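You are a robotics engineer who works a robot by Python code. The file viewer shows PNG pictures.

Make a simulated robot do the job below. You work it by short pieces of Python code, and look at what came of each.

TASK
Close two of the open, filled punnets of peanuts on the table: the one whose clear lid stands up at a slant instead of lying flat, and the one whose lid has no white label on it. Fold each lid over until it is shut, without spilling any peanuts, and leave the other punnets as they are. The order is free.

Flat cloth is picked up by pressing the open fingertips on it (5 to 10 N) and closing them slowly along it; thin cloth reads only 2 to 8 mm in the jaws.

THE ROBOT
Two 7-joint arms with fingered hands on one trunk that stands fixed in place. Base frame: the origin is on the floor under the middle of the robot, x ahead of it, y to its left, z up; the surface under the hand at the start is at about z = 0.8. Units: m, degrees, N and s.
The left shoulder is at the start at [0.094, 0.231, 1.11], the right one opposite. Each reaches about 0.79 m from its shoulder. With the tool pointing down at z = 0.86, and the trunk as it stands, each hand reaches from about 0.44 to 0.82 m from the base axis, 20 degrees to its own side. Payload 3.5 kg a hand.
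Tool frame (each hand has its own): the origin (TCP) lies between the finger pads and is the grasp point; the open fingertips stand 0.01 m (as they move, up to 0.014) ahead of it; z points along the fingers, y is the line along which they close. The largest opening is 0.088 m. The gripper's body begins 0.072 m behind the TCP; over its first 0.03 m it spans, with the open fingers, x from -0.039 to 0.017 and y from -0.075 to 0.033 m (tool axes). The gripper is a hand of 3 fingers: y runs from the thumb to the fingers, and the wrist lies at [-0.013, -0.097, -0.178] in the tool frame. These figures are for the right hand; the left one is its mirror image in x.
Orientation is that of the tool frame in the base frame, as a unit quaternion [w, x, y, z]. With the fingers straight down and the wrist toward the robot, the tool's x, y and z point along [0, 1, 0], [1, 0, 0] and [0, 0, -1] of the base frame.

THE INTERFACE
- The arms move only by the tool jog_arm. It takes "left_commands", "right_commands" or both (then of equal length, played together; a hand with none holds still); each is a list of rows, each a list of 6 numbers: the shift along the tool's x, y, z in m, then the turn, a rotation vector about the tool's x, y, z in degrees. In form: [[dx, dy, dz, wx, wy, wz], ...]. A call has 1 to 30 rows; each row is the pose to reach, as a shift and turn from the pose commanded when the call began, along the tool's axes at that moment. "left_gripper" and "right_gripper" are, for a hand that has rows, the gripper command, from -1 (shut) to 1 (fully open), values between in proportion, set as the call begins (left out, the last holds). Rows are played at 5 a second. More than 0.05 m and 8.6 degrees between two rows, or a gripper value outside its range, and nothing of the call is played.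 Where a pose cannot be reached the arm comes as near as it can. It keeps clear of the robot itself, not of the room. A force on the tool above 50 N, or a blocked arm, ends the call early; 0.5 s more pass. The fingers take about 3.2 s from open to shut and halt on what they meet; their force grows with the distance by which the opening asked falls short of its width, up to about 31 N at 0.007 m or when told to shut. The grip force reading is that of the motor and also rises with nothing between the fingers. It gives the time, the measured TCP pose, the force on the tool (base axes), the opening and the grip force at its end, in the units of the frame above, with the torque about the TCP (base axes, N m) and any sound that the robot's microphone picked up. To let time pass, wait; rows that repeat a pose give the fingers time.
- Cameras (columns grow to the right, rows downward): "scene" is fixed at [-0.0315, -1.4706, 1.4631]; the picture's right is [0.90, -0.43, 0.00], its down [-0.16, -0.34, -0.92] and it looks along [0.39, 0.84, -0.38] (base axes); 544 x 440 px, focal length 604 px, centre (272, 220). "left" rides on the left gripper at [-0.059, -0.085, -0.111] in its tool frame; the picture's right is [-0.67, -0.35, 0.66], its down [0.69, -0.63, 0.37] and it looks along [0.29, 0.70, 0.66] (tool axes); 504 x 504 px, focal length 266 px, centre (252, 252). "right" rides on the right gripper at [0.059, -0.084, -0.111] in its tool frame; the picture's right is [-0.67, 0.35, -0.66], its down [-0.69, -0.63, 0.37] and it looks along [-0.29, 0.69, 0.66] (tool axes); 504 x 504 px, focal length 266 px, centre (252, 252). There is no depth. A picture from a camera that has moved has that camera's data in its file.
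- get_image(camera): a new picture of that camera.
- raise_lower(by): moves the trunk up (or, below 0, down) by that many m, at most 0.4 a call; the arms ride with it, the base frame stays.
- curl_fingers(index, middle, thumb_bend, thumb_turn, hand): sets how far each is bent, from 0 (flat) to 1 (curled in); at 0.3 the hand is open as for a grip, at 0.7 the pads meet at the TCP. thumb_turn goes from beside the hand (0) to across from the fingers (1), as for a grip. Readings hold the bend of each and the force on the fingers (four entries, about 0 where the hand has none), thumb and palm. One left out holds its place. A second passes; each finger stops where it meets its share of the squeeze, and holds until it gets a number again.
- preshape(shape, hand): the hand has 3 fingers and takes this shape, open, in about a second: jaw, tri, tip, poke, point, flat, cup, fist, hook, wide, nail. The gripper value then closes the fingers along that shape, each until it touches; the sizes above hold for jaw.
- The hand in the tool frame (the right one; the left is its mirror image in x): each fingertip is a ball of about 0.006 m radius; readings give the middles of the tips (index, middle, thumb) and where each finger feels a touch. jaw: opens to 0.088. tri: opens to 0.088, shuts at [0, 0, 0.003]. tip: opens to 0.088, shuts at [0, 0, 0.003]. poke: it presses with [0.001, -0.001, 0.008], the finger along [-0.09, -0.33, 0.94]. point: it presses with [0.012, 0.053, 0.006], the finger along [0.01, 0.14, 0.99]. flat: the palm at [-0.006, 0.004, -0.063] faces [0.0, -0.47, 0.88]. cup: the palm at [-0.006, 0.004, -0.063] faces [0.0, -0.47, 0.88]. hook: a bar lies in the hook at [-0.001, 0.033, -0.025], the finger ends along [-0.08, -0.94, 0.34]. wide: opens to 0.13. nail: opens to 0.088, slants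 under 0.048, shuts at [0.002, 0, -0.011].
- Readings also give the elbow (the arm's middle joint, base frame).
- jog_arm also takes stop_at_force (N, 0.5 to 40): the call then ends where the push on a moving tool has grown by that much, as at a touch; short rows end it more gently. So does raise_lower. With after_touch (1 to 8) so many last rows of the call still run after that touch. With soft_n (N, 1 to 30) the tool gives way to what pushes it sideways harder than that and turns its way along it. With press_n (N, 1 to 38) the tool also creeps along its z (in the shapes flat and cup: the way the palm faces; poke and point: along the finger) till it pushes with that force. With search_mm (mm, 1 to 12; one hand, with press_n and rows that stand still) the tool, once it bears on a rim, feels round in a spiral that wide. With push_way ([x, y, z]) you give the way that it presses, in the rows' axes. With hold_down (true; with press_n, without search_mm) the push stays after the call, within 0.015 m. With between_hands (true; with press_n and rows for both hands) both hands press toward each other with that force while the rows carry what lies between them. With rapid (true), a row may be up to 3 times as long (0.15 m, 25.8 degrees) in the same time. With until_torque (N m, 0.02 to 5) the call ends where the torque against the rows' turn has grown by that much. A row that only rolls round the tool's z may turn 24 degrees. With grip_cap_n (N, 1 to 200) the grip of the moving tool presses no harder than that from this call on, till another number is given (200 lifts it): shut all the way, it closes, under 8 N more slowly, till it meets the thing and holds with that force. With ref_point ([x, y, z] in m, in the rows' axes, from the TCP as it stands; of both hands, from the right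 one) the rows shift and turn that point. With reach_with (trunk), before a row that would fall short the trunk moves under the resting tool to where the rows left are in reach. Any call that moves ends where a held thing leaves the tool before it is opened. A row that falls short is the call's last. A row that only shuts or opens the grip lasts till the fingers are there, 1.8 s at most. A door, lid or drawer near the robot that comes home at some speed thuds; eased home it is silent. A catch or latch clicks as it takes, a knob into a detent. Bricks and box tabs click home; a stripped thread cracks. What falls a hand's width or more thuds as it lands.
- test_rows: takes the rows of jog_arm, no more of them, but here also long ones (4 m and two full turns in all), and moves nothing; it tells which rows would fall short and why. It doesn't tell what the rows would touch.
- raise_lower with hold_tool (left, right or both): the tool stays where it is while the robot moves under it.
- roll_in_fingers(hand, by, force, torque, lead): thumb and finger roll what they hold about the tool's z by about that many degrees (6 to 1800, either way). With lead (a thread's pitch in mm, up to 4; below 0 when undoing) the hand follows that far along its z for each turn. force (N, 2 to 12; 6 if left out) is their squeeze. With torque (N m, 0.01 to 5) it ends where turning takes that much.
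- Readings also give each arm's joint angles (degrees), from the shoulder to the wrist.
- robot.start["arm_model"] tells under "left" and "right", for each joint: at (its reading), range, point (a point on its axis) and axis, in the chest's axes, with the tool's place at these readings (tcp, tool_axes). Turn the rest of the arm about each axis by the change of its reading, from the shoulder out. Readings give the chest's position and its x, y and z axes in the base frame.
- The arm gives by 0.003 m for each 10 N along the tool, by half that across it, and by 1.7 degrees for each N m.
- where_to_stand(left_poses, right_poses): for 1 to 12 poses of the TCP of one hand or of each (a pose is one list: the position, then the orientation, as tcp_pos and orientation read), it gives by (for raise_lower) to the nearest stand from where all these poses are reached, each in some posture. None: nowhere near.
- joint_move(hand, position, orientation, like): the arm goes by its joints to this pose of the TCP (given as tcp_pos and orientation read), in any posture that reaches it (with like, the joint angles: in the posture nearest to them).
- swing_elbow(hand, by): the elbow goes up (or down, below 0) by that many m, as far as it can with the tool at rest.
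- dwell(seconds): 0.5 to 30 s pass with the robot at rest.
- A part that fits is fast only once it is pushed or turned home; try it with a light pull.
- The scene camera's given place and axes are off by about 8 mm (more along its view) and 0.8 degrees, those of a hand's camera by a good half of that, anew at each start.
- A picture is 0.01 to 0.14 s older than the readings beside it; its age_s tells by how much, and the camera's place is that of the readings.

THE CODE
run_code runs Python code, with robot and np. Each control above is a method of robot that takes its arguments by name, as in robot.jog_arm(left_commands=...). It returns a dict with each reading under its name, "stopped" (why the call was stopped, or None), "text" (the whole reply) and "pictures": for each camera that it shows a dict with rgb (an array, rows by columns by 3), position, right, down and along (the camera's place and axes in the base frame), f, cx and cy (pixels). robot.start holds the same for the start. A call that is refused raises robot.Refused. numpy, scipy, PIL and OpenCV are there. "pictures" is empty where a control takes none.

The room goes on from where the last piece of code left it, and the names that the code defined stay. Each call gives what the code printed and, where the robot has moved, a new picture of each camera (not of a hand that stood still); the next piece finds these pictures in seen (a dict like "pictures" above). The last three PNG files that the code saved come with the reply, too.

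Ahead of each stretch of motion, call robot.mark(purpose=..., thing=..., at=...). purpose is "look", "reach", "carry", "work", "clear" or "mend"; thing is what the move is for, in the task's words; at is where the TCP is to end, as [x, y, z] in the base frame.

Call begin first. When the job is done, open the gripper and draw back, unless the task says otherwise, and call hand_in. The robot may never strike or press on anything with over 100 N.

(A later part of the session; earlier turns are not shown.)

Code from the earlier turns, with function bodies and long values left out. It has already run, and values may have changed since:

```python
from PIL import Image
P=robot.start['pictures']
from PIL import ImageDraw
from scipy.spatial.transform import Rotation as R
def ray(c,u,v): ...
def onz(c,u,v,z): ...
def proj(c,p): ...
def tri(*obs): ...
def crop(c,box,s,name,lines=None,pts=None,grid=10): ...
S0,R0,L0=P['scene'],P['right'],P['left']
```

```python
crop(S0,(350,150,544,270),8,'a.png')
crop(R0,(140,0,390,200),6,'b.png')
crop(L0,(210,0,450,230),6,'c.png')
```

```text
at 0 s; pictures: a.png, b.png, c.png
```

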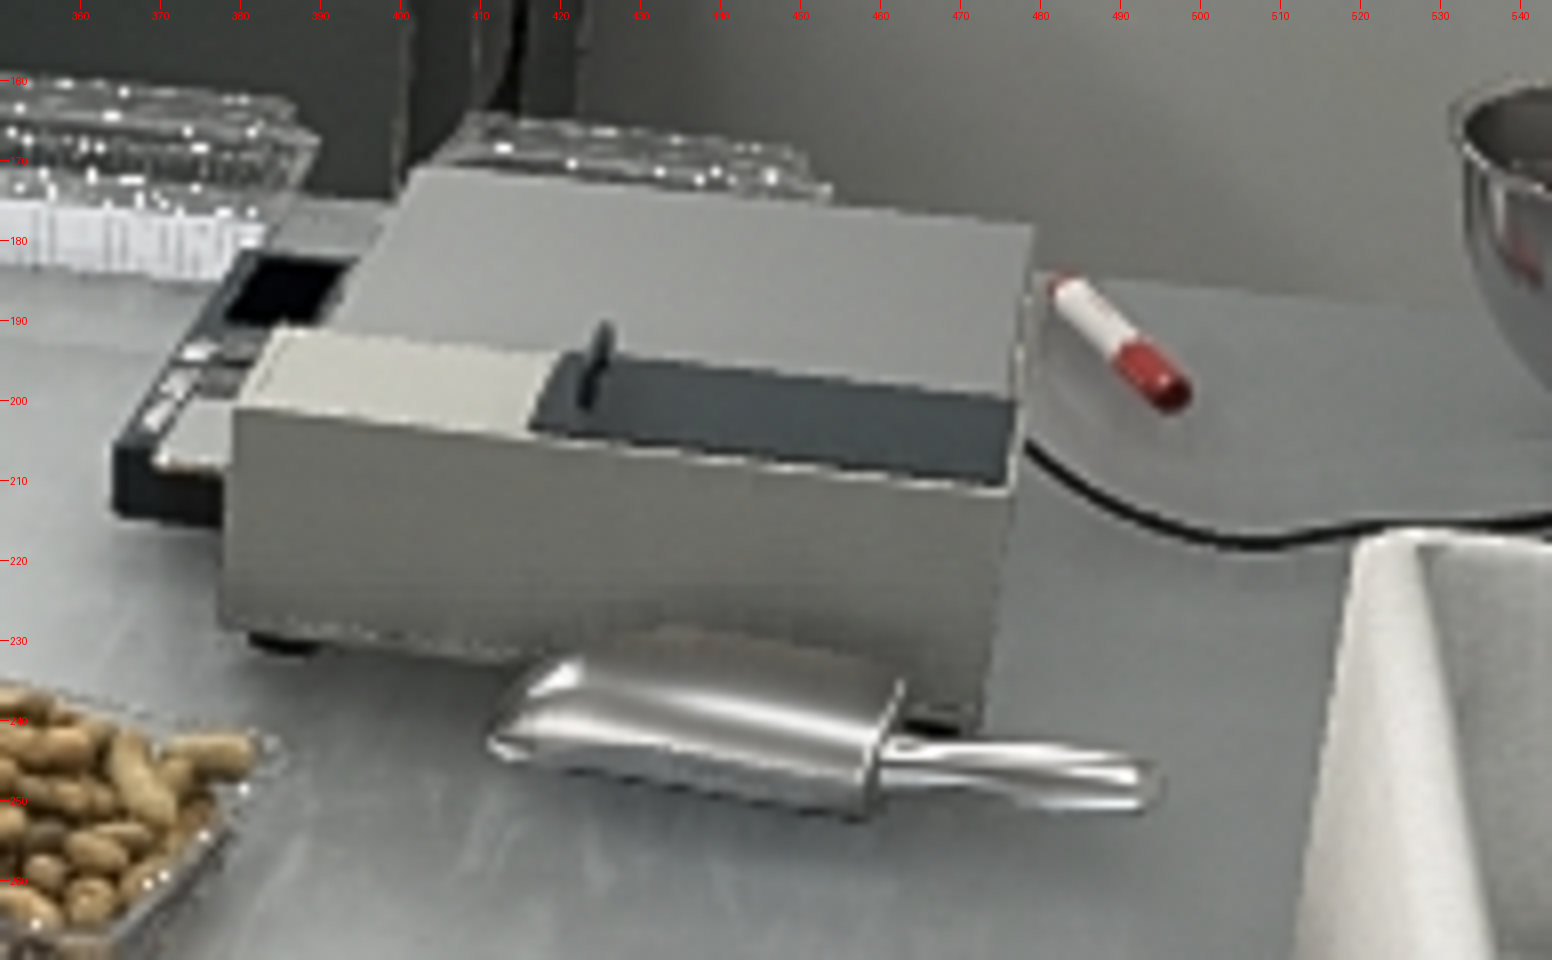

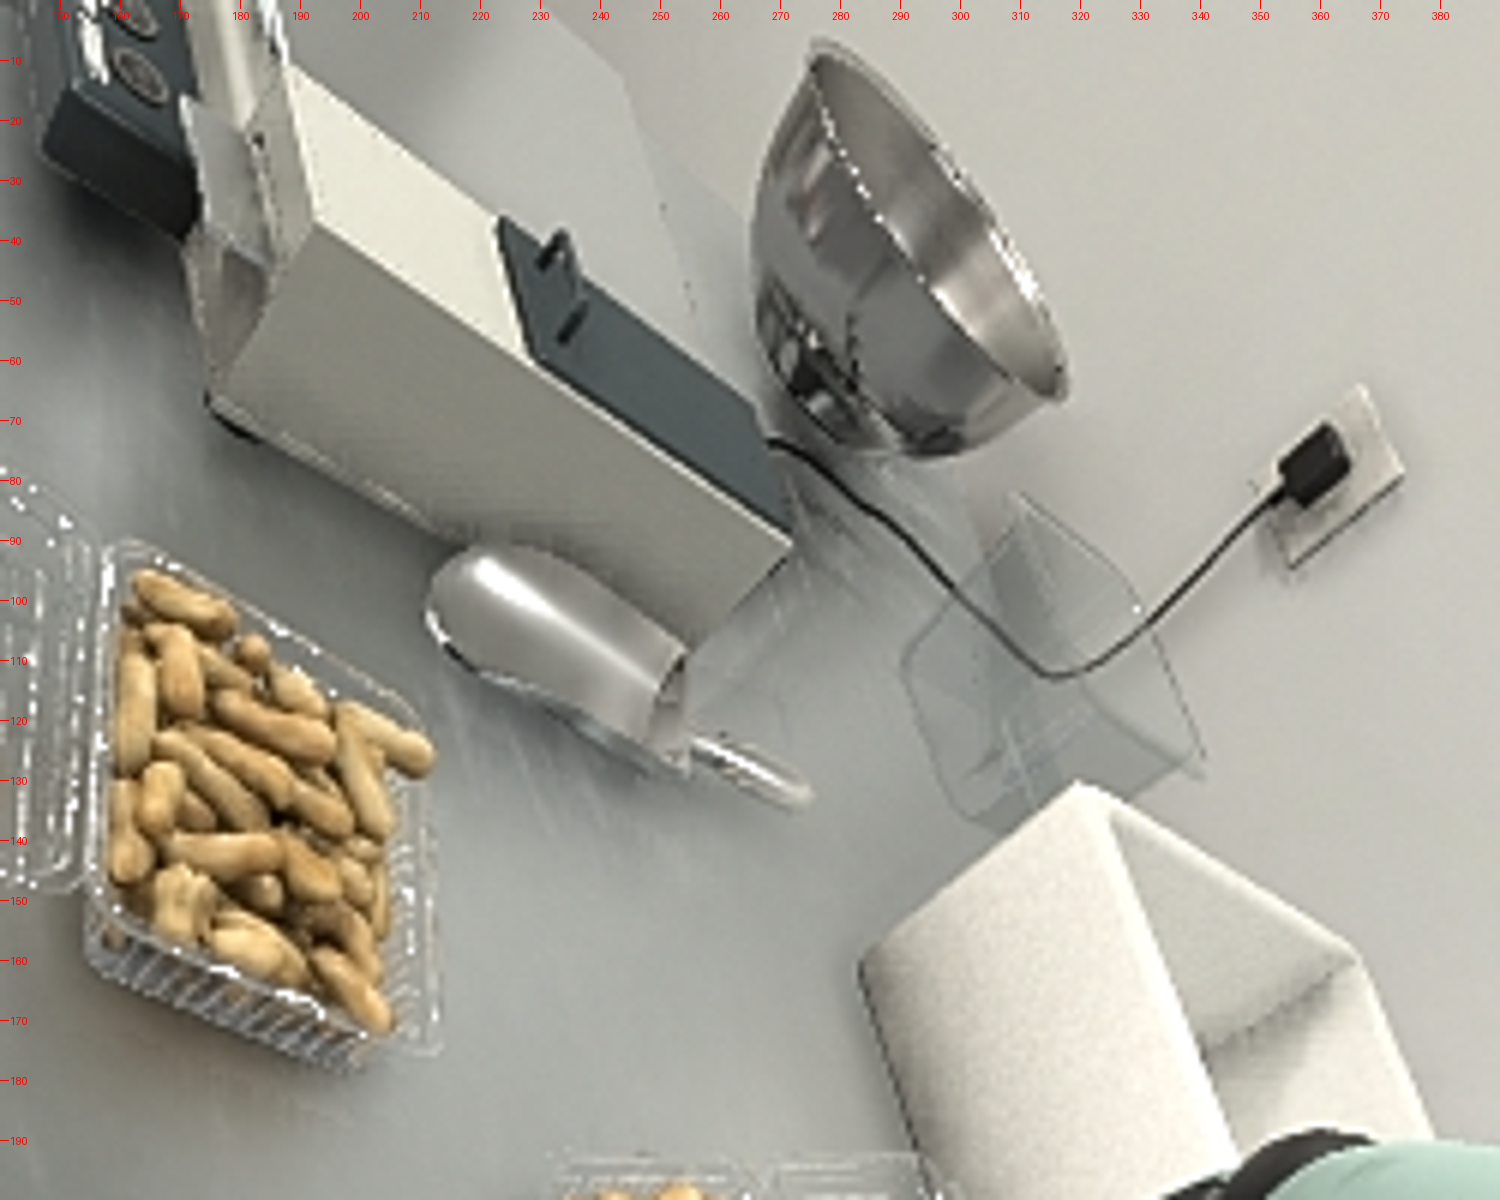

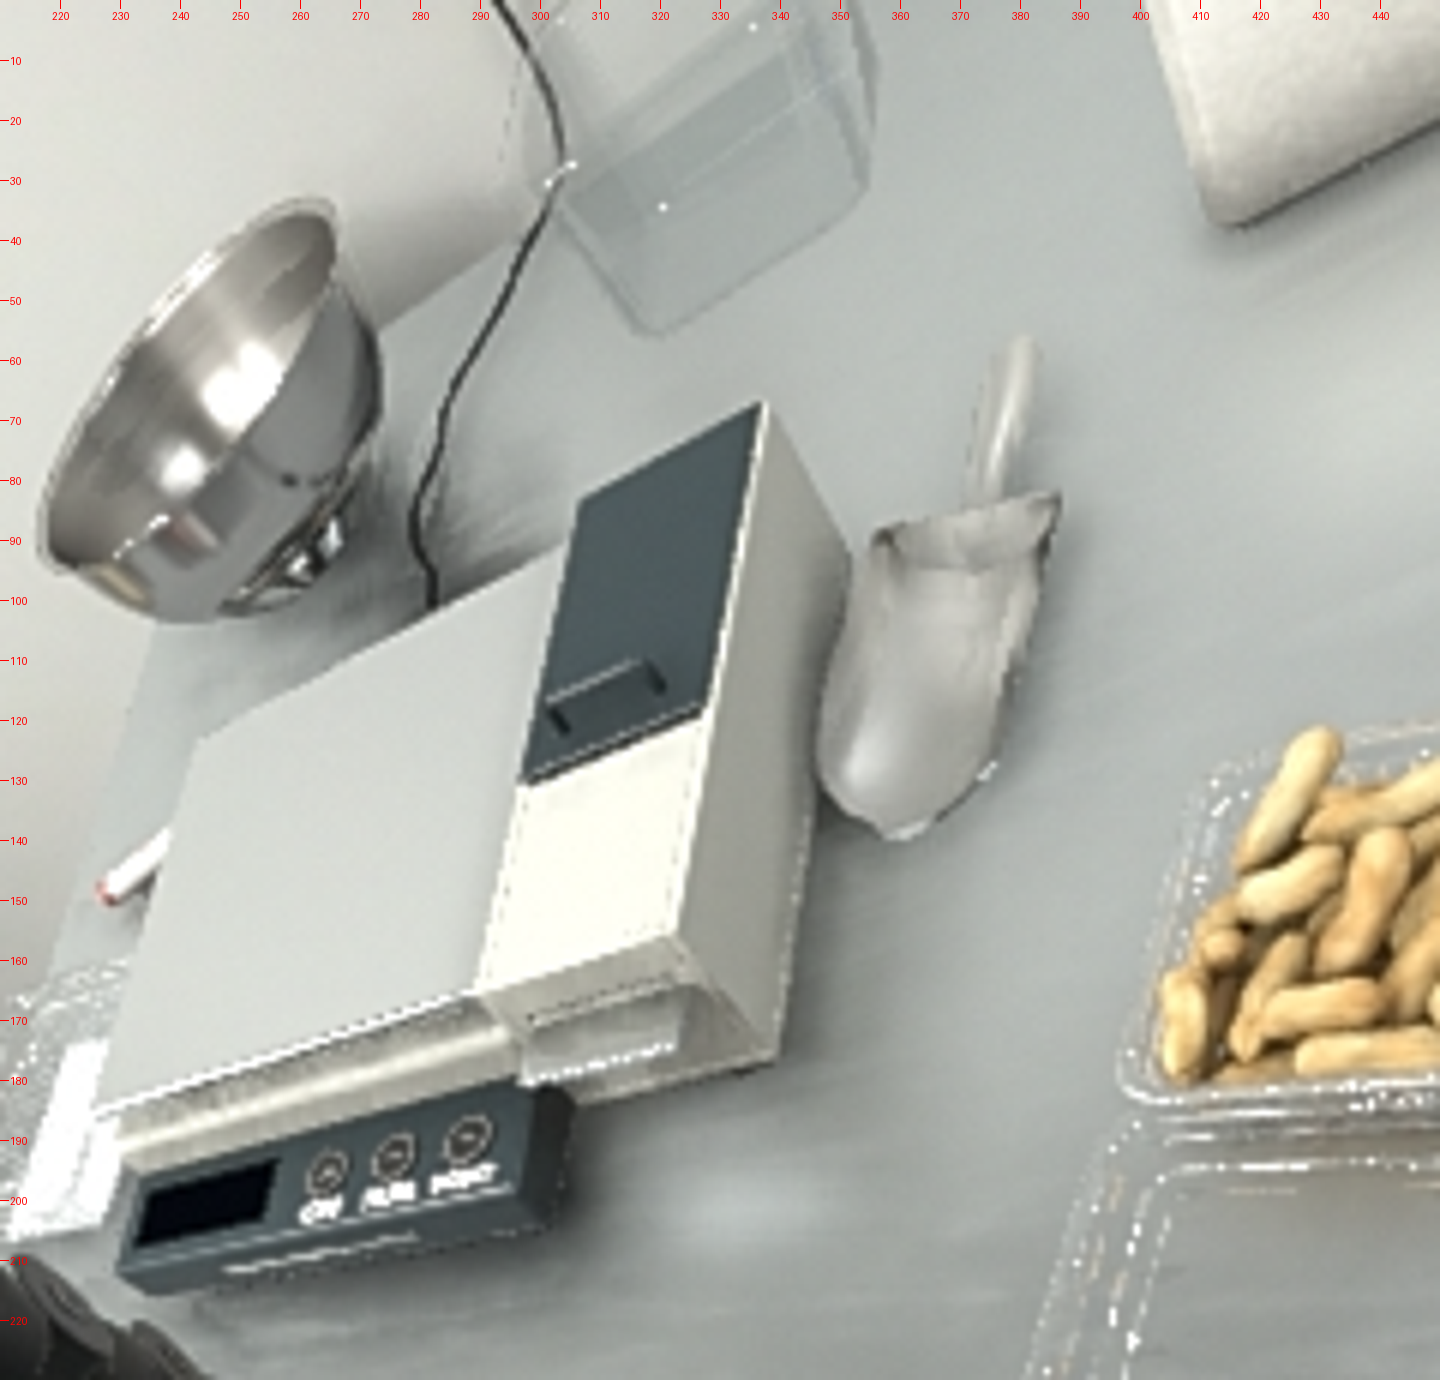

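```python
crop(S0,(170,50,280,215),8,'a.png')
crop(R0,(180,200,340,420),6,'b.png')
crop(L0,(180,200,340,420),6,'c.png')
```

```text
at 0 s; pictures: a.png, b.png, c.png
```

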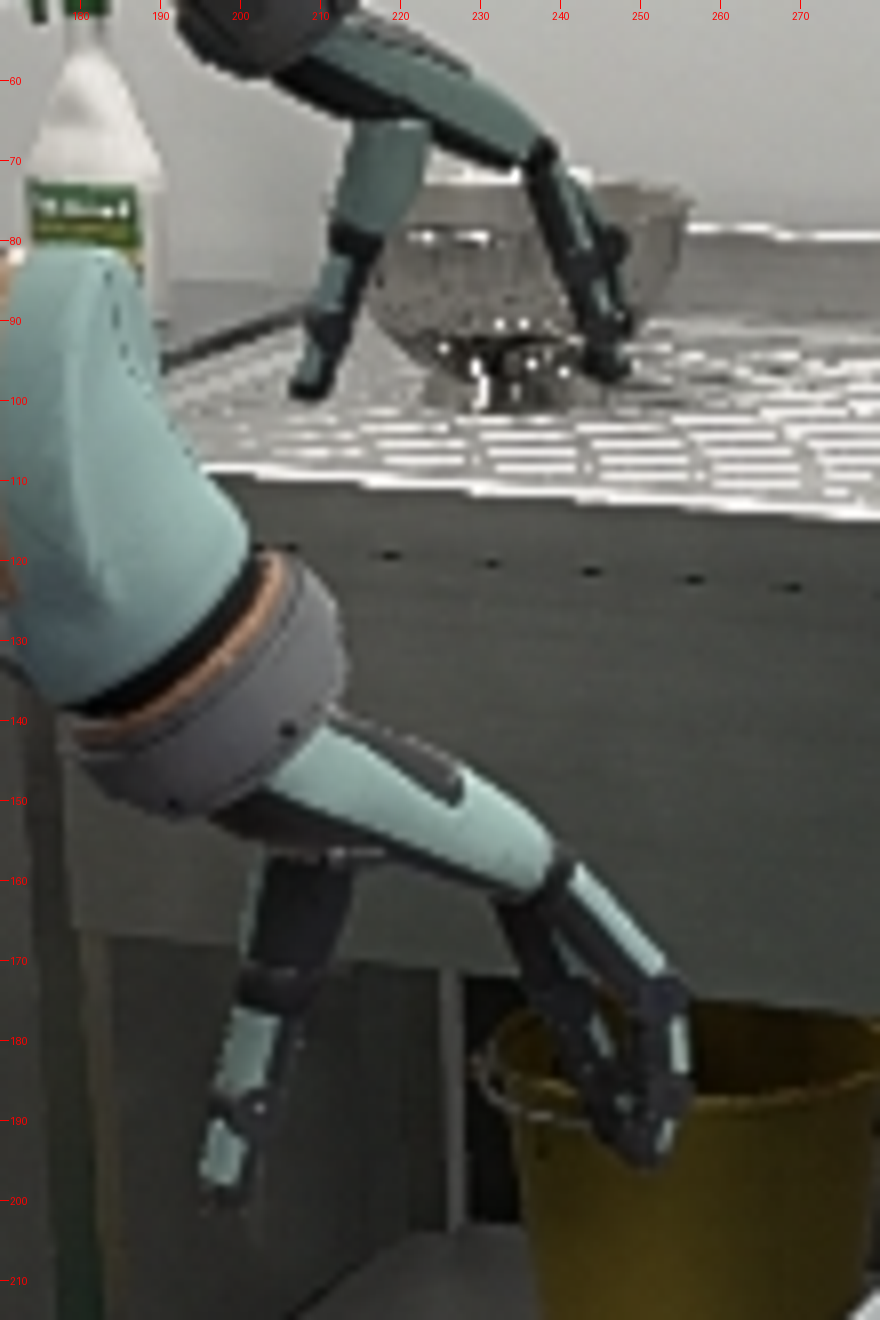

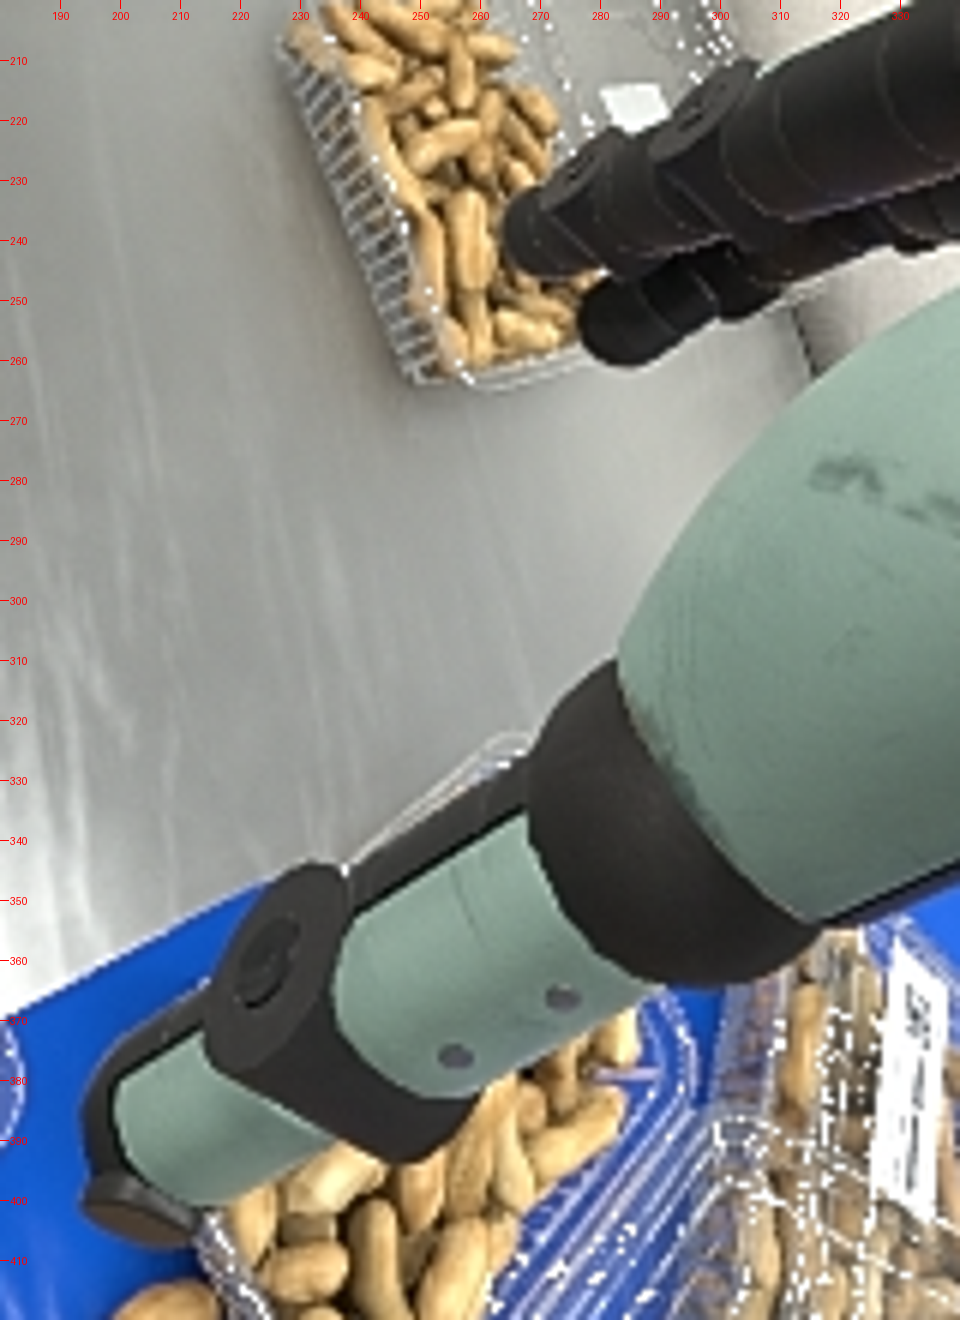

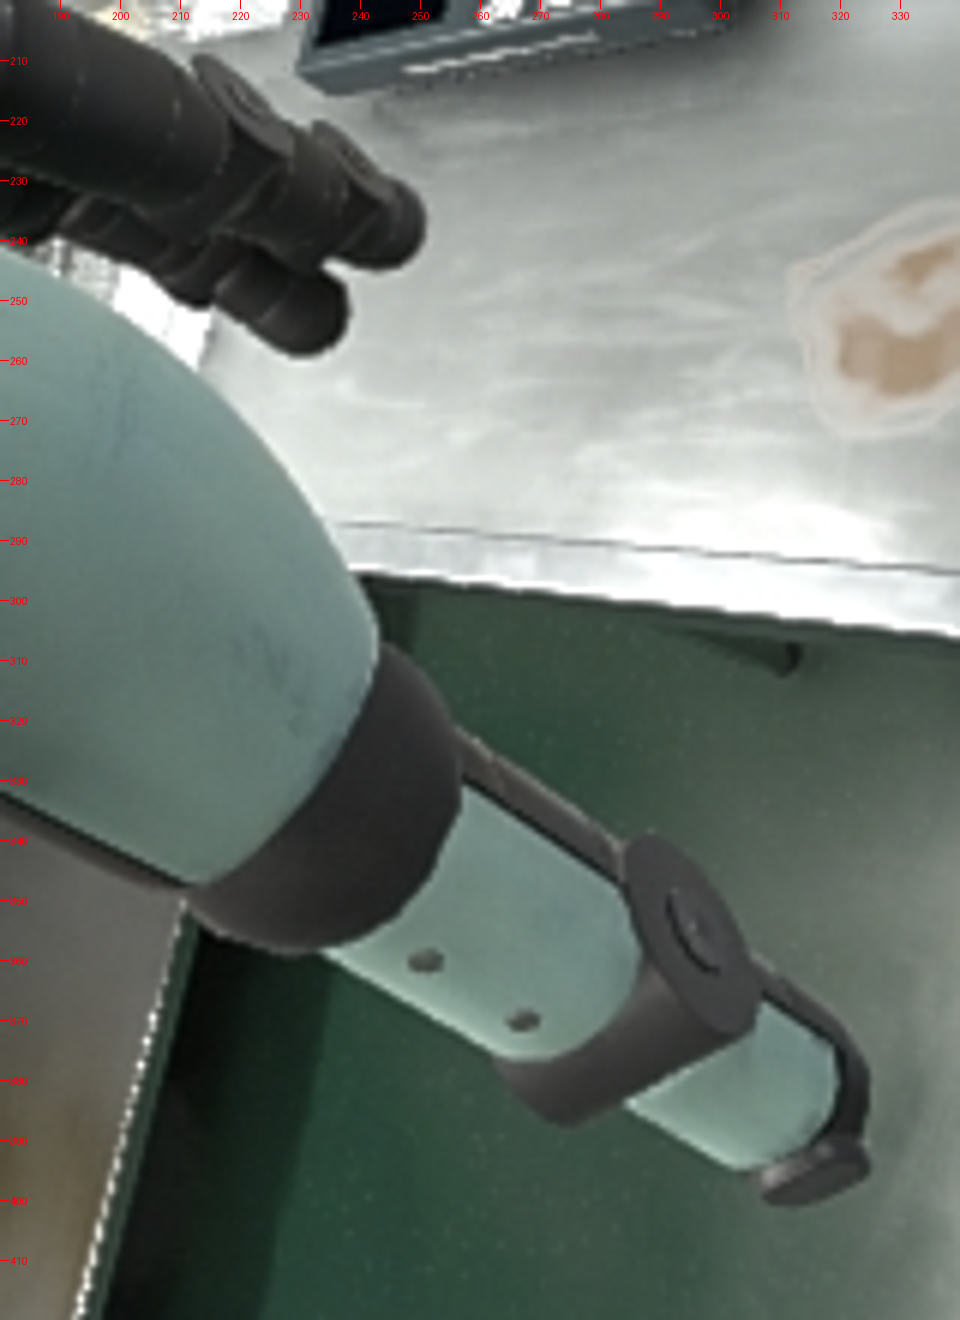

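```python
from scipy.optimize import least_squares
def Rq(q): return R.from_quat([q[1],q[2],q[3],q[0]])
def qof(r):
    x,y,z,w=r.as_quat(); return [float(w),float(x),float(y),float(z)]
def tips(rd,h):
    return np.array(rd[h+'_tcp_pos'])+Rq(rd[h+'_orientation']).apply(np.array(rd[h+'_fingertips']))
def corr(c,d):
    M=np.stack([c['right'],c['down'],c['along']],1)
    U,_,Vt=np.linalg.svd(M);M=U@Vt
    M2=M@R.from_rotvec(d[3:]).as_matrix()
    c2=dict(c);c2['position']=c['position']+M@d[:3];c2['right'],c2['down'],c2['along']=M2.T
    return c2
st=robot.start
tR,tL=tips(st,'right'),tips(st,'left')
print(proj(S0,tR),proj(S0,tL),proj(R0,tR),proj(L0,tL))
IM={'S0':(S0,0),'R0':(R0,1),'L0':(L0,2)}
known=[('S0',tR[2],(198.5,196.5),1.0),('S0',tR[1],(251,192),1.0),('S0',tL[2],(209,96.5),1.0),('S0',tL[0],(246.2,95),1.0),
 ('R0',tR[0],(271.3,238.8),1.0),('R0',tR[1],(284.3,253.3),1.0),('R0',tR[2],(206.5,388),2.5),
 ('L0',tL[0],(243.3,237.2),1.0),('L0',tL[1],(230.2,251.5),1.0),('L0',tL[2],(312,382),2.5)]
feats={
 'sc_top':{'S0':(379,200.6),'R0':(192.7,37),'L0':(322,155.5)},
 'sc_back':{'S0':(476.3,211.3),'R0':(272,90.7),'L0':(337.5,67)},
 'sc_bot':{'S0':(377.3,228),'R0':(175,66.3),'L0':(339.5,176.3)},
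 'dark1':{'S0':(416,203.6),'R0':(228.3,59.3),'L0':(327,119)},
 'handle':{'S0':(423.1,200.8),'R0':(233.7,56.7),'L0':(320.2,114.7)},
 'dark2':{'S0':(419.8,194),'R0':(223.3,36),'L0':(297.3,130)},
 'plate':{'S0':(479.3,178.2),'R0':(243.7,13),'L0':(243,123.3)},
 'pen':{'S0':(482.5,185.6),'L0':(227.5,148.7)},
 'btn':{'R0':(163.3,12.7),'L0':(287.8,189.8)},
 'panel':{'S0':(364.2,214.2),'R0':(146.8,25.5),'L0':(301.5,204.8)},
 'scoop':{'S0':(458,252.5),'R0':(254.7,129.3),'L0':(386.3,82.2)},
 'nutA':{'S0':(379,244.5),'R0':(209,125.8),'L0':(430,124.8)},
 'stain':{'S0':(324.5,219),'R0':(110,49),'L0':(351.8,233.3)},
 'labD1':{'S0':(301,376),'R0':(306,473)},
 'labD2':{'S0':(339,375.5),'R0':(323.5,438)},
 'nut':{'S0':(257.7,373.2),'R0':(196.5,425.5)},
}
del feats['stain']
def bundle(verbose=True):
    names=list(feats)
    X0=np.array([tri(*[(IM[k][0],*uv) for k,uv in feats[n].items()])[0] for n in names])
    sig=np.array([.006,.006,.01,.01,.01,.01]+[.0035,.0035,.005,.006,.006,.006]*2)
    def res(x):
        D=x[:18].reshape(3,6);X=x[18:].reshape(-1,3)
        C={k:corr(c,D[i]) for k,(c,i) in IM.items()}
        r=[x[:18]/sig]
        for k,p,uv,s in known: r.append((proj(C[k],p)-uv)/s)
        for n,p in zip(names,X):
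            for k,uv in feats[n].items(): r.append((proj(C[k],p)-uv)/0.5)
        return np.concatenate(r)
    s=least_squares(res,np.r_[np.zeros(18),X0.ravel()],loss='soft_l1')
    D=s.x[:18].reshape(3,6);X=s.x[18:].reshape(-1,3)
    C={k:corr(c,D[i]) for k,(c,i) in IM.items()}
    if verbose:
        print(D)
        for k,p,uv,_ in known: print(k,(proj(C[k],p)-uv).round(1))
        for n,p in zip(names,X): print(n,p,{k:(proj(C[k],p)-uv).round(1).tolist() for k,uv in feats[n].items()})
    return D,C,dict(zip(names,X))
DC,C,XF=bundle()
print('stain',tri((C['S0'],312,224),(C['R0'],80,22),(C['L0'],333,253)))
print('stain tip',tri((C['R0'],90,37.5),(C['L0'],346.5,248.5)))
```

```text
[[240.0768 178.0895]
 [243.4422 180.9466]
 [191.3419 186.0099]] [[239.2384  85.2587]
 [237.5289  84.6023]
 [202.5733  87.323 ]] [[268.3814 241.9903]
 [280.5223 256.1599]
 [207.1168 389.0772]] [[238.6304 241.7918]
 [225.0568 255.672 ]
 [298.4036 384.5954]]
[[-0.0053 -0.0083  0.0023  0.0111 -0.0063 -0.008 ]
 [-0.001   0.0021  0.0041 -0.0009 -0.0045 -0.0076]
 [-0.0041  0.0029  0.0038  0.0002  0.0016  0.004 ]]
S0 [-0.3  0.1]
S0 [-0.7 -0.2]
S0 [0.6 0.5]
S0 [-0.   0.2]
R0 [ 0.3 -0.2]
R0 [-0.5 -0. ]
R0 [1.6 0.4]
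L0 [0.6 0.1]
L0 [-0.2  0.1]
L0 [-2.2 -0. ]
sc_top [ 0.9071 -0.1436  0.8951] {'S0': [0.4, -0.0], 'R0': [-0.3, -0.2], 'L0': [0.2, -0.1]}
sc_back [ 1.0898 -0.3273  0.8977] {'S0': [-0.0, 0.4], 'R0': [0.0, -0.3], 'L0': [0.0, -0.1]}
sc_bot [ 0.9059 -0.1437  0.8133] {'S0': [-0.3, -0.3], 'R0': [0.1, 0.9], 'L0': [-0.4, 0.0]}
dark1 [ 0.9801 -0.2121  0.8977] {'S0': [-0.2, 0.2], 'R0': [0.0, 0.0], 'L0': [-0.2, -0.1]}
handle [ 1.0043 -0.2121  0.9024] {'S0': [0.1, 0.2], 'R0': [-0.2, -0.2], 'L0': [0.0, -0.2]}
dark2 [ 1.0355 -0.1569  0.901 ] {'S0': [0.0, -0.1], 'R0': [0.0, 0.0], 'L0': [0.0, 0.1]}
plate [ 1.3236 -0.084   0.8885] {'S0': [-0.0, 0.3], 'R0': [0.3, -0.2], 'L0': [0.1, 0.1]}
pen [1.447  0.0219 0.816 ] {'S0': [0.0, -0.1], 'L0': [0.1, 0.1]}
btn [ 0.9698 -0.0383  0.8464] {'R0': [0.2, -0.0], 'L0': [0.1, 0.2]}
panel [ 0.9319 -0.0354  0.8118] {'S0': [-0.2, 0.1], 'R0': [0.0, 0.1], 'L0': [-0.2, -0.1]}
scoop [ 1.0039 -0.3707  0.8221] {'S0': [0.5, -3.3], 'R0': [-0.6, 0.1], 'L0': [0.3, 0.1]}
nutA [ 0.8016 -0.3036  0.8452] {'S0': [-0.1, -0.1], 'R0': [0.0, 0.2], 'L0': [-0.1, -0.0]}
labD1 [ 0.3396 -0.7665  0.8921] {'S0': [-0.1, 0.1], 'R0': [0.1, -0.1]}
labD2 [ 0.3946 -0.7906  0.8928] {'S0': [0.2, -0.1], 'R0': [-0.1, 0.1]}
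nut [ 0.3278 -0.6226  0.8058] {'S0': [-0.0, 0.0], 'R0': [0.0, -0.0]}
stain (array([ 0.7667, -0.0115,  0.7997]), [0.0013, 0.0025, 0.0017])
stain tip (array([ 0.7545, -0.041 ,  0.8002]), [0.0015, 0.0015])
at 0 s; pictures: none, as the robot has not moved
```

```python
Sc,Rc,Lc=C['S0'],C['R0'],C['L0']
print('A hinge far end',tri((Rc,156.5,93),(Lc,403,186),(Sc,339,235.5)))
print('A hinge near end',tri((Rc,154,145),(Sc,317,255.5)))
for z in (0.835,0.84,0.845):
    print(z)
    for n,uv in dict(hf=(156.5,87),hn=(153.8,151),ff=(210.5,118),fn=(214,178),lf=(85,41),ln=(71,116)).items():
        print(n,onz(Rc,*uv,z))
print('C',[onz(Rc,*uv,0.84) for uv in [(21,497),(188,387),(150,300),(118,215)]])
print('Clabel',tri((Rc,85,256.3),(Sc,242,291)))
print('D',[onz(Rc,*uv,0.84) for uv in [(240,453),(299,381),(267,318)]],[onz(Sc,*uv,0.84) for uv in [(275,338.5),(361,338)]])
for s,r in [((301,376),(306,473)),((339,375.5),(323.5,438)),((337,387.5),(304,426)),((301,388),(286,457))]:
    print(tri((Sc,*s),(Rc,*r)))
```

```text
A hinge far end (array([ 0.75  , -0.1945,  0.8352]), [0.0019, 0.0015, 0.0009])
A hinge near end (array([ 0.6376, -0.2786,  0.8357]), [0.001, 0.001])
0.835
hf [ 0.7644 -0.1855  0.835 ]
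hn [ 0.6287 -0.2866  0.835 ]
ff [ 0.8443 -0.2881  0.835 ]
fn [ 0.703  -0.3916  0.835 ]
lf [ 0.6957 -0.077   0.835 ]
ln [ 0.5529 -0.1866  0.835 ]
0.84
hf [ 0.7574 -0.1883  0.84  ]
hn [ 0.6235 -0.2881  0.84  ]
ff [ 0.8362 -0.2895  0.84  ]
fn [ 0.6968 -0.3916  0.84  ]
lf [ 0.6897 -0.0813  0.84  ]
ln [ 0.5488 -0.1894  0.84  ]
0.845
hf [ 0.7504 -0.1911  0.845 ]
hn [ 0.6184 -0.2895  0.845 ]
ff [ 0.8282 -0.291   0.845 ]
fn [ 0.6906 -0.3916  0.845 ]
lf [ 0.6836 -0.0856  0.845 ]
ln [ 0.5447 -0.1922  0.845 ]
C [array([ 0.2021, -0.4736,  0.84  ]), array([ 0.3519, -0.5654,  0.84  ]), array([ 0.4114, -0.4506,  0.84  ]), array([ 0.4779, -0.3371,  0.84  ])]
Clabel (array([ 0.4081, -0.3506,  0.8223]), [0.0006, 0.0006])
D [array([ 0.3239, -0.6859,  0.84  ]), array([ 0.4746, -0.7635,  0.84  ]), array([ 0.5298, -0.6431,  0.84  ])] [array([ 0.3819, -0.5801,  0.84  ]), array([ 0.531 , -0.6454,  0.84  ])]
(array([ 0.3396, -0.7664,  0.8921]), [0.0002, 0.0002])
(array([ 0.3946, -0.7906,  0.8929]), [0.0003, 0.0003])
(array([ 0.4021, -0.7775,  0.8601]), [0.0022, 0.0022])
(array([ 0.3484, -0.7545,  0.8594]), [0.0016, 0.0016])
at 0 s; pictures: none, as the robot has not moved
```

```python
Z=np.array([0,0,1.])
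class Pun:
    def __init__(s,hx,hy,yaw,ang,H=0.838,L=0.172,W=0.128,h=0.017):
        s.o=np.array([hx,hy,H]);s.yaw=yaw;s.ang=ang;s.L=L;s.W=W;s.h=h
        y=np.radians(yaw);s.f=np.array([np.cos(y),np.sin(y),0]);s.a=np.cross(Z,s.f)  # f: hinge->body front, a: along hinge
    def body(s,f,a,z=0): return s.o+f*s.f+a*s.a+z*Z
    def lidax(s,ang=None):
        t=np.radians(s.ang if ang is None else ang)
        return np.cos(t)*s.f+np.sin(t)*Z, -np.sin(t)*s.f+np.cos(t)*Z
    def lid(s,r,a,n=0,ang=None):
        e,nn=s.lidax(ang);return s.o+r*e+a*s.a+n*nn
    def loc(s,p):
        q=np.array(p)-s.o;return np.stack([q@s.f,q@s.a,q@Z],-1)
    def lines(s):
        L,W=s.L/2,s.W
        rect=lambda i:[(i,-L+i),(W-i,-L+i),(W-i,L-i),(i,L-i),(i,-L+i)]
        return [([s.body(f,a) for f,a in rect(0)],'lime'),([s.lid(f,a) for f,a in rect(0)],'red'),([s.lid(f,a,s.h) for f,a in rect(0.017)],'orange'),
                ([s.body(f,a,0.8-s.o[2]) for f,a in rect(0.017)],'cyan')]
A=Pun(0.693,-0.237,-53.5,180)
D=Pun(0.402,-0.727,65.5,135)
crop(Rc,(60,20,230,190),7,'a.png',A.lines())
crop(Rc,(190,310,400,504),6,'b.png',D.lines())
crop(Sc,(250,320,400,420),9,'c.png',D.lines())
```

```text
at 0 s; pictures: a.png, b.png, c.png
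```

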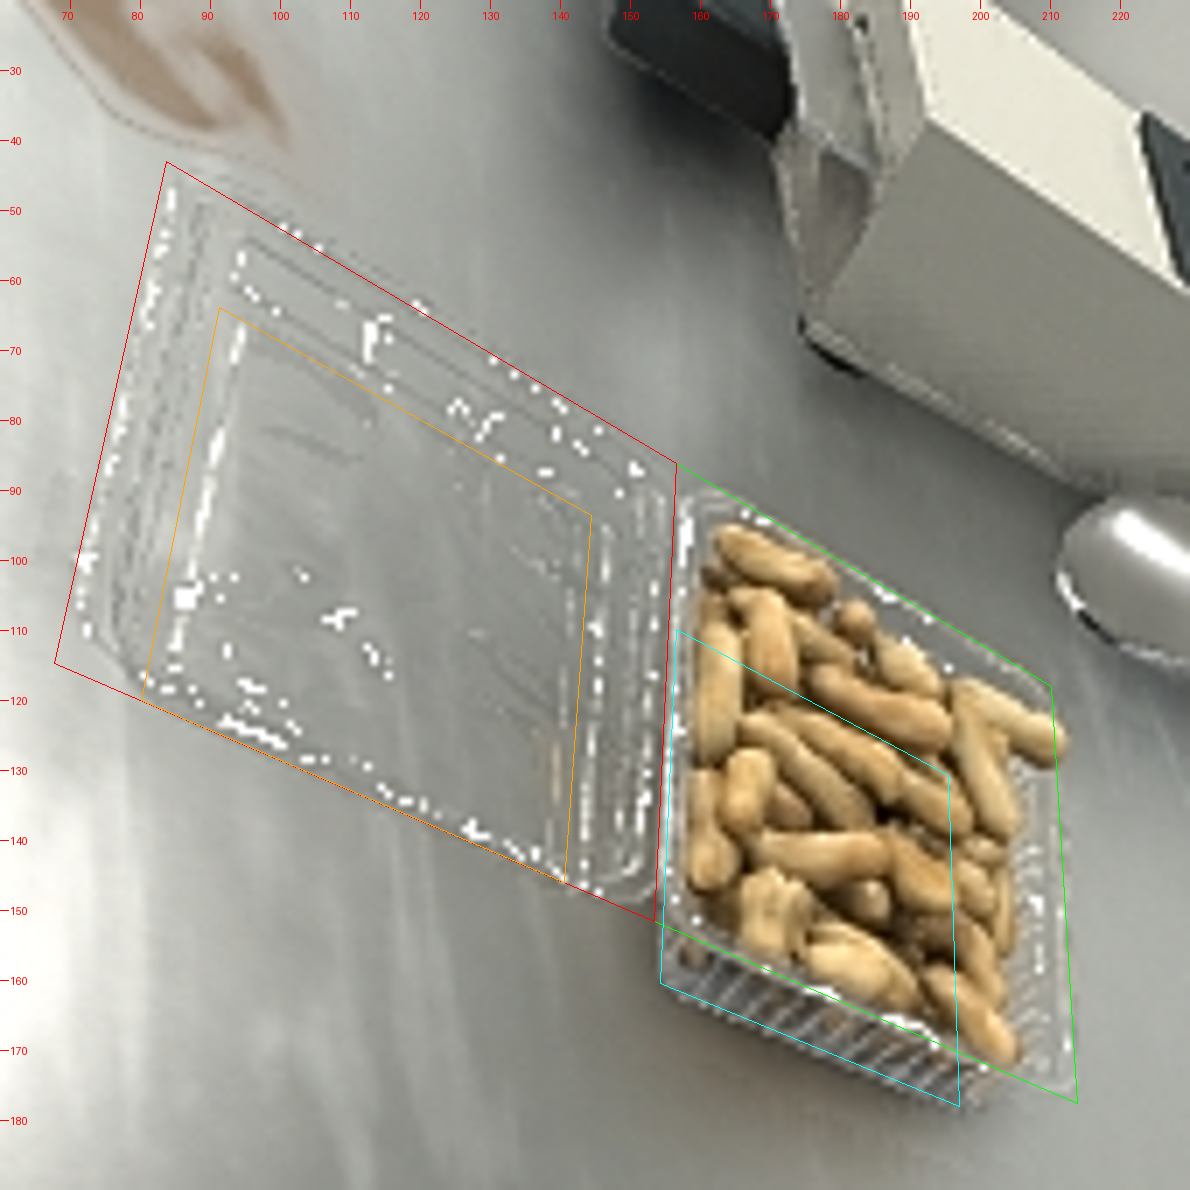

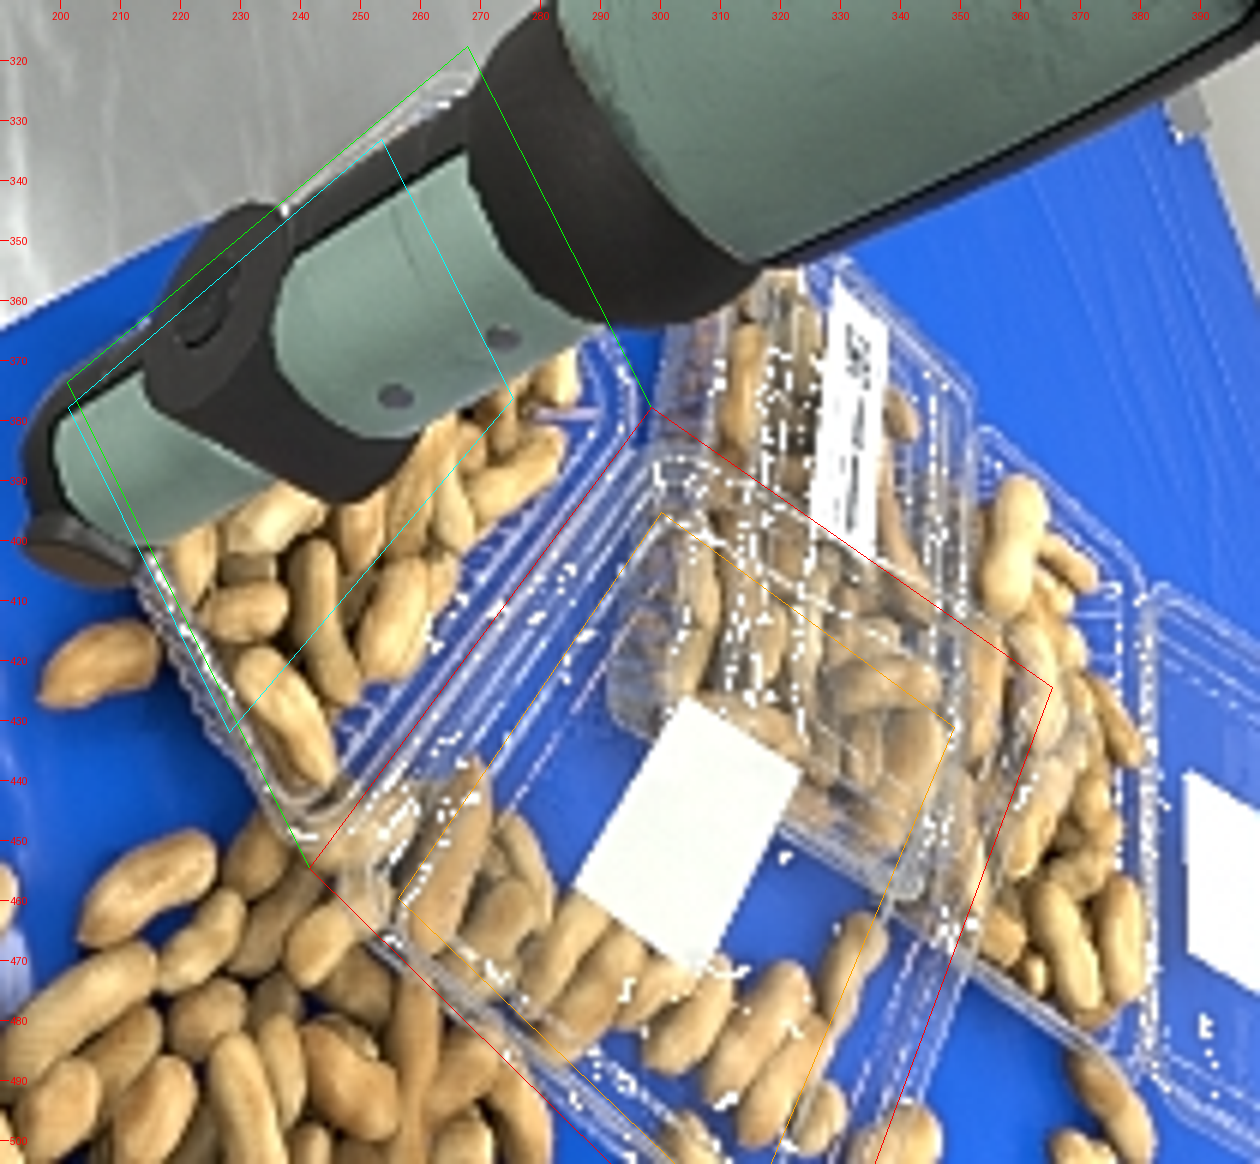

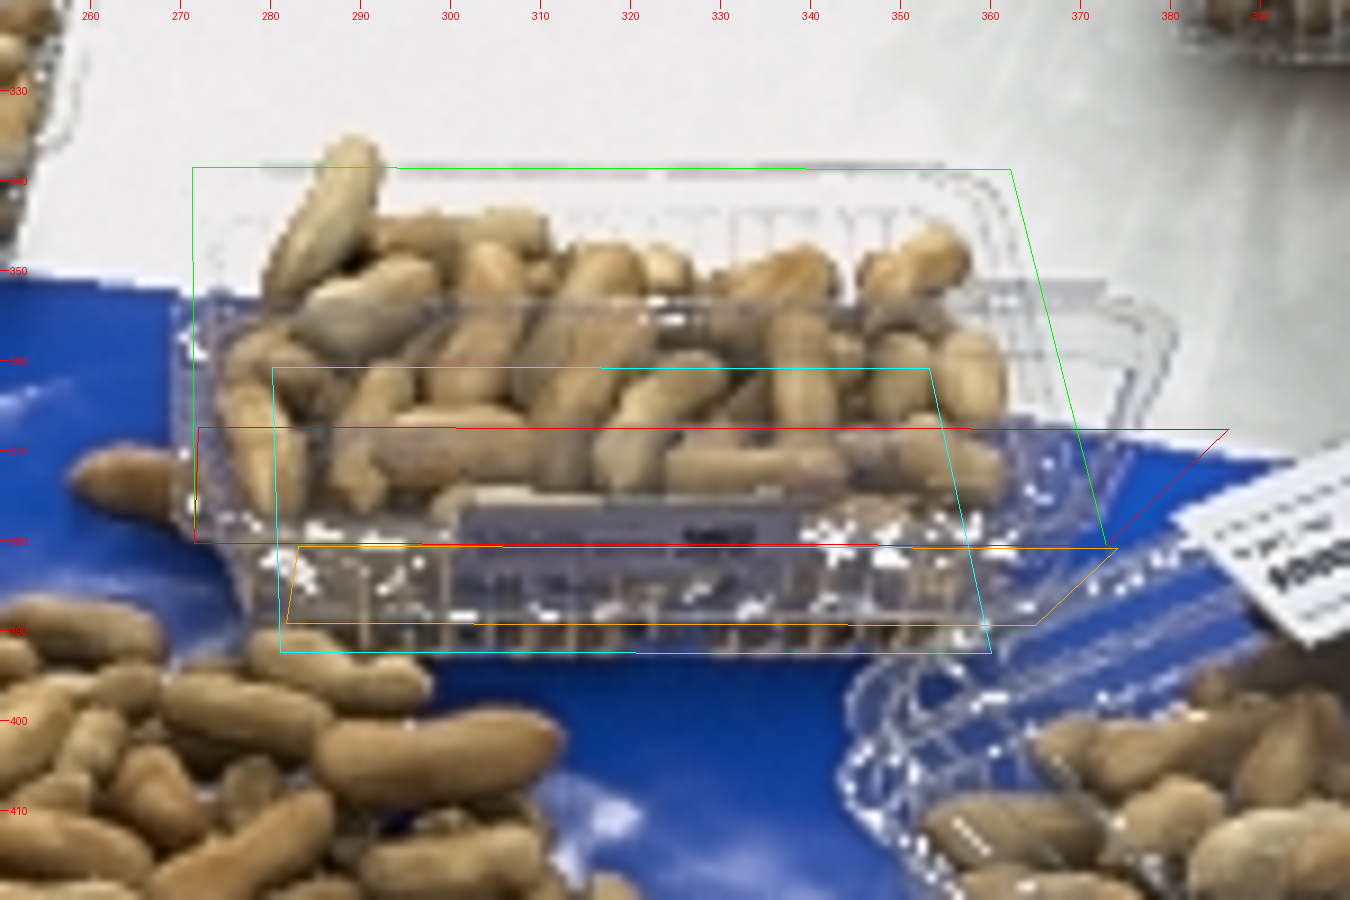

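```python
D=Pun(0.3995,-0.7255,65.7,124)
crop(Sc,(250,320,400,420),9,'c.png',D.lines())
last=robot.start
def ori(yaw,tilt=0,roll=0):
    # tool y heading = yaw, tool z down; tilt>0 swings tool z towards the heading
    y=np.radians(yaw);h=np.array([np.cos(y),np.sin(y),0]);t=np.radians(tilt)
    z=-np.cos(t)*Z+np.sin(t)*h; yy=np.cos(t)*h+np.sin(t)*Z
    r=R.from_matrix(np.stack([np.cross(yy,z),yy,z],1))
    return R.from_rotvec(h*np.radians(roll))*r
def pose(h='right'): return np.array(last[h+'_tcp_pos']),Rq(last[h+'_orientation'])
def rows_from(poses,base):
    p0,r0=base
    return [list(map(float,np.r_[r0.inv().apply(p-p0),(r0.inv()*r).as_rotvec(degrees=True)])) for p,r in poses]
FT=np.array([-0.0017,0.05,0.002]);TH=np.array([0,-0.05,0.001])
def at(pt,r,off): return (np.array(pt)-r.apply(off),r)
rD=ori(D.yaw-180)
ps=[at(D.body(-0.10,0,0.16),rD,FT)]+[at(D.lid(0.10,0,0.024,a),rD,FT) for a in (135,110,90,60,30,0)]
t=robot.test_rows(right_commands=rows_from(ps,pose()));print(t['text'])
for yaw in (-53.5,-30):
    ps=[at(A.body(-0.16,0,0.08),ori(yaw,50),TH),at(A.body(-0.15,0,-0.015),ori(yaw,50),TH)]+[at(A.lid(0.11,0,0.024,a),ori(yaw,tl),TH) for a,tl in ((180,50),(135,50),(90,40),(45,25),(0,15))]
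    t=robot.test_rows(right_commands=rows_from(ps,pose()));print(t['text'])
print(A.loc(XF['nutA']),A.loc(tri((Rc,198,119),(Lc,418,142))[0]))
```

```text
every row is in reach
right fingertips at the last pose, as now bent (base frame): [[0.446, -0.634, 0.863], [0.432, -0.629, 0.862], [0.482, -0.542, 0.864]]
right hand would fall short: row 1, 2, 3, 4, 5, 6, 7 (row 1: joint 1, 2 at its end (1 is at the shoulder); short by 0.169 m and 27.0 degrees; the last pose is in reach with the trunk moved by -0.1 m; with reach_with the robot looks for a place from which the rows are in reach)
right fingertips at the last pose, as now bent (base frame): [[0.818, -0.398, 0.888], [0.808, -0.407, 0.888], [0.757, -0.324, 0.863]]
every row is in reach
right fingertips at the last pose, as now bent (base frame): [[0.843, -0.368, 0.888], [0.837, -0.38, 0.888], [0.757, -0.324, 0.863]]
[0.1182 0.0477 0.0072] [ 0.0965  0.066  -0.0055]
at 0 s; pictures: scene, c.png
```

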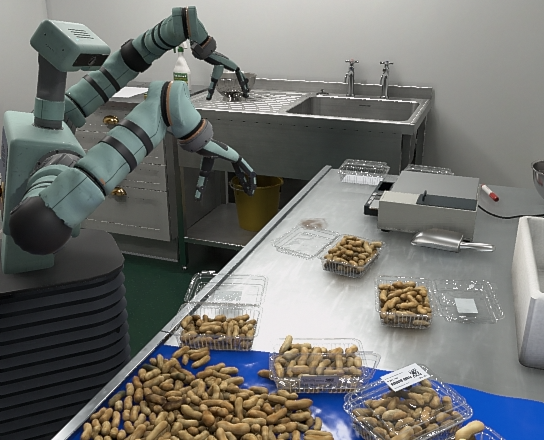

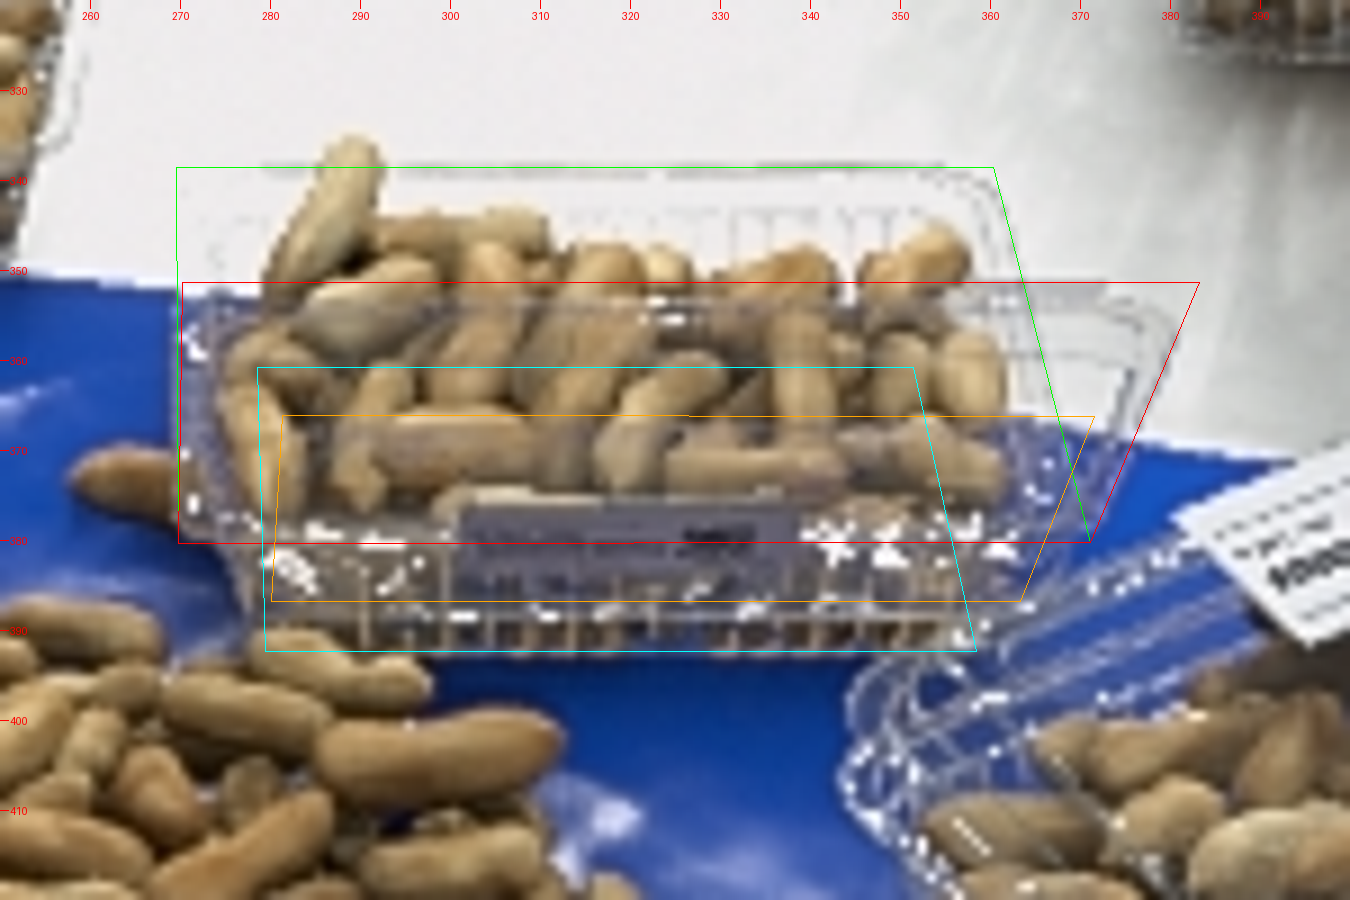

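```python
from scipy.spatial.transform import Slerp
def resample(way,base,v=0.03,w=7.5,ease=True):
    Ps=np.array([base[0]]+[p for p,r in way]);Rs=R.concatenate([base[1]]+[r for p,r in way])
    d=np.maximum(np.linalg.norm(np.diff(Ps,axis=0),axis=1)/v,np.degrees((Rs[:-1].inv()*Rs[1:]).magnitude())/w)+1e-6
    s=np.r_[0,np.cumsum(d)];T=s[-1]
    n=int(np.ceil(T+(1.0 if ease else 0)))
    st_=np.ones(n)
    if ease and n>2: st_[0]=st_[-1]=0.5
    u=np.minimum(np.cumsum(st_)/st_.sum()*T,T)
    sl=Slerp(s,Rs)
    return [(np.array([np.interp(x,s,Ps[:,i]) for i in range(3)]),sl(x)) for x in u]
def show(r,h='right'):
    print('t',r['time'],'stopped',r['stopped'],'| pos',r[h+'_tcp_pos'],'F',r[h+'_ft_force'],'fingers',r[h+'_finger forces'],'q',r[h+'_joint angles'],'elbow',r[h+'_elbow'])
    for l in r['text'].splitlines():
        if not l.startswith(('left_','right_','chest','trunk','time')): print('  ',l)
def go(way,h='right',v=0.03,w=7.5,ease=True,hold=0,test=False,**kw):
    global last
    b=pose(h);ps=resample(way,b,v,w,ease);ps+= [ps[-1]]*hold
    rows=rows_from(ps,b)
    if test:
        print(len(rows),robot.test_rows(**{h+'_commands':rows})['text']);return
    last=robot.jog_arm(**{h+'_commands':rows},**kw);show(last,h);return last
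def cam(n,pic=None):
    return corr(pic if pic is not None else robot.get_image(camera=n)['pictures'][n],DC[['scene','right','left'].index(n)])
p=D.body(0.10,0.04,0.14)
robot.mark(purpose='reach',thing='the slanted lid of the punnet of peanuts',at=p.tolist())
go([(p,rD)])
R1raw=robot.get_image(camera='right')['pictures']['right'];R1=cam('right',R1raw);rd1=last
S1raw=robot.get_image(camera='scene')['pictures']['scene']
crop(R1,(40,150,340,450),5,'a.png',D.lines())
crop(R1,(40,150,340,450),5,'b.png')
```

```text
t 3.9 stopped None | pos [0.4028, -0.6172, 0.9788] F [-0.1, 0.6, -0.5] fingers [0.0, 0.0, 0.1, 0.0, 0.0, 0.1] q [-51.4, 115.0, 56.0, 85.9, 120.8, -123.1, 160.8] elbow [0.1421, -0.5112, 1.1899]
   right joints allow a turn about the tool's z of: [30.0, -170.0]
at 4 s; pictures: scene, right, a.png, b.png
```

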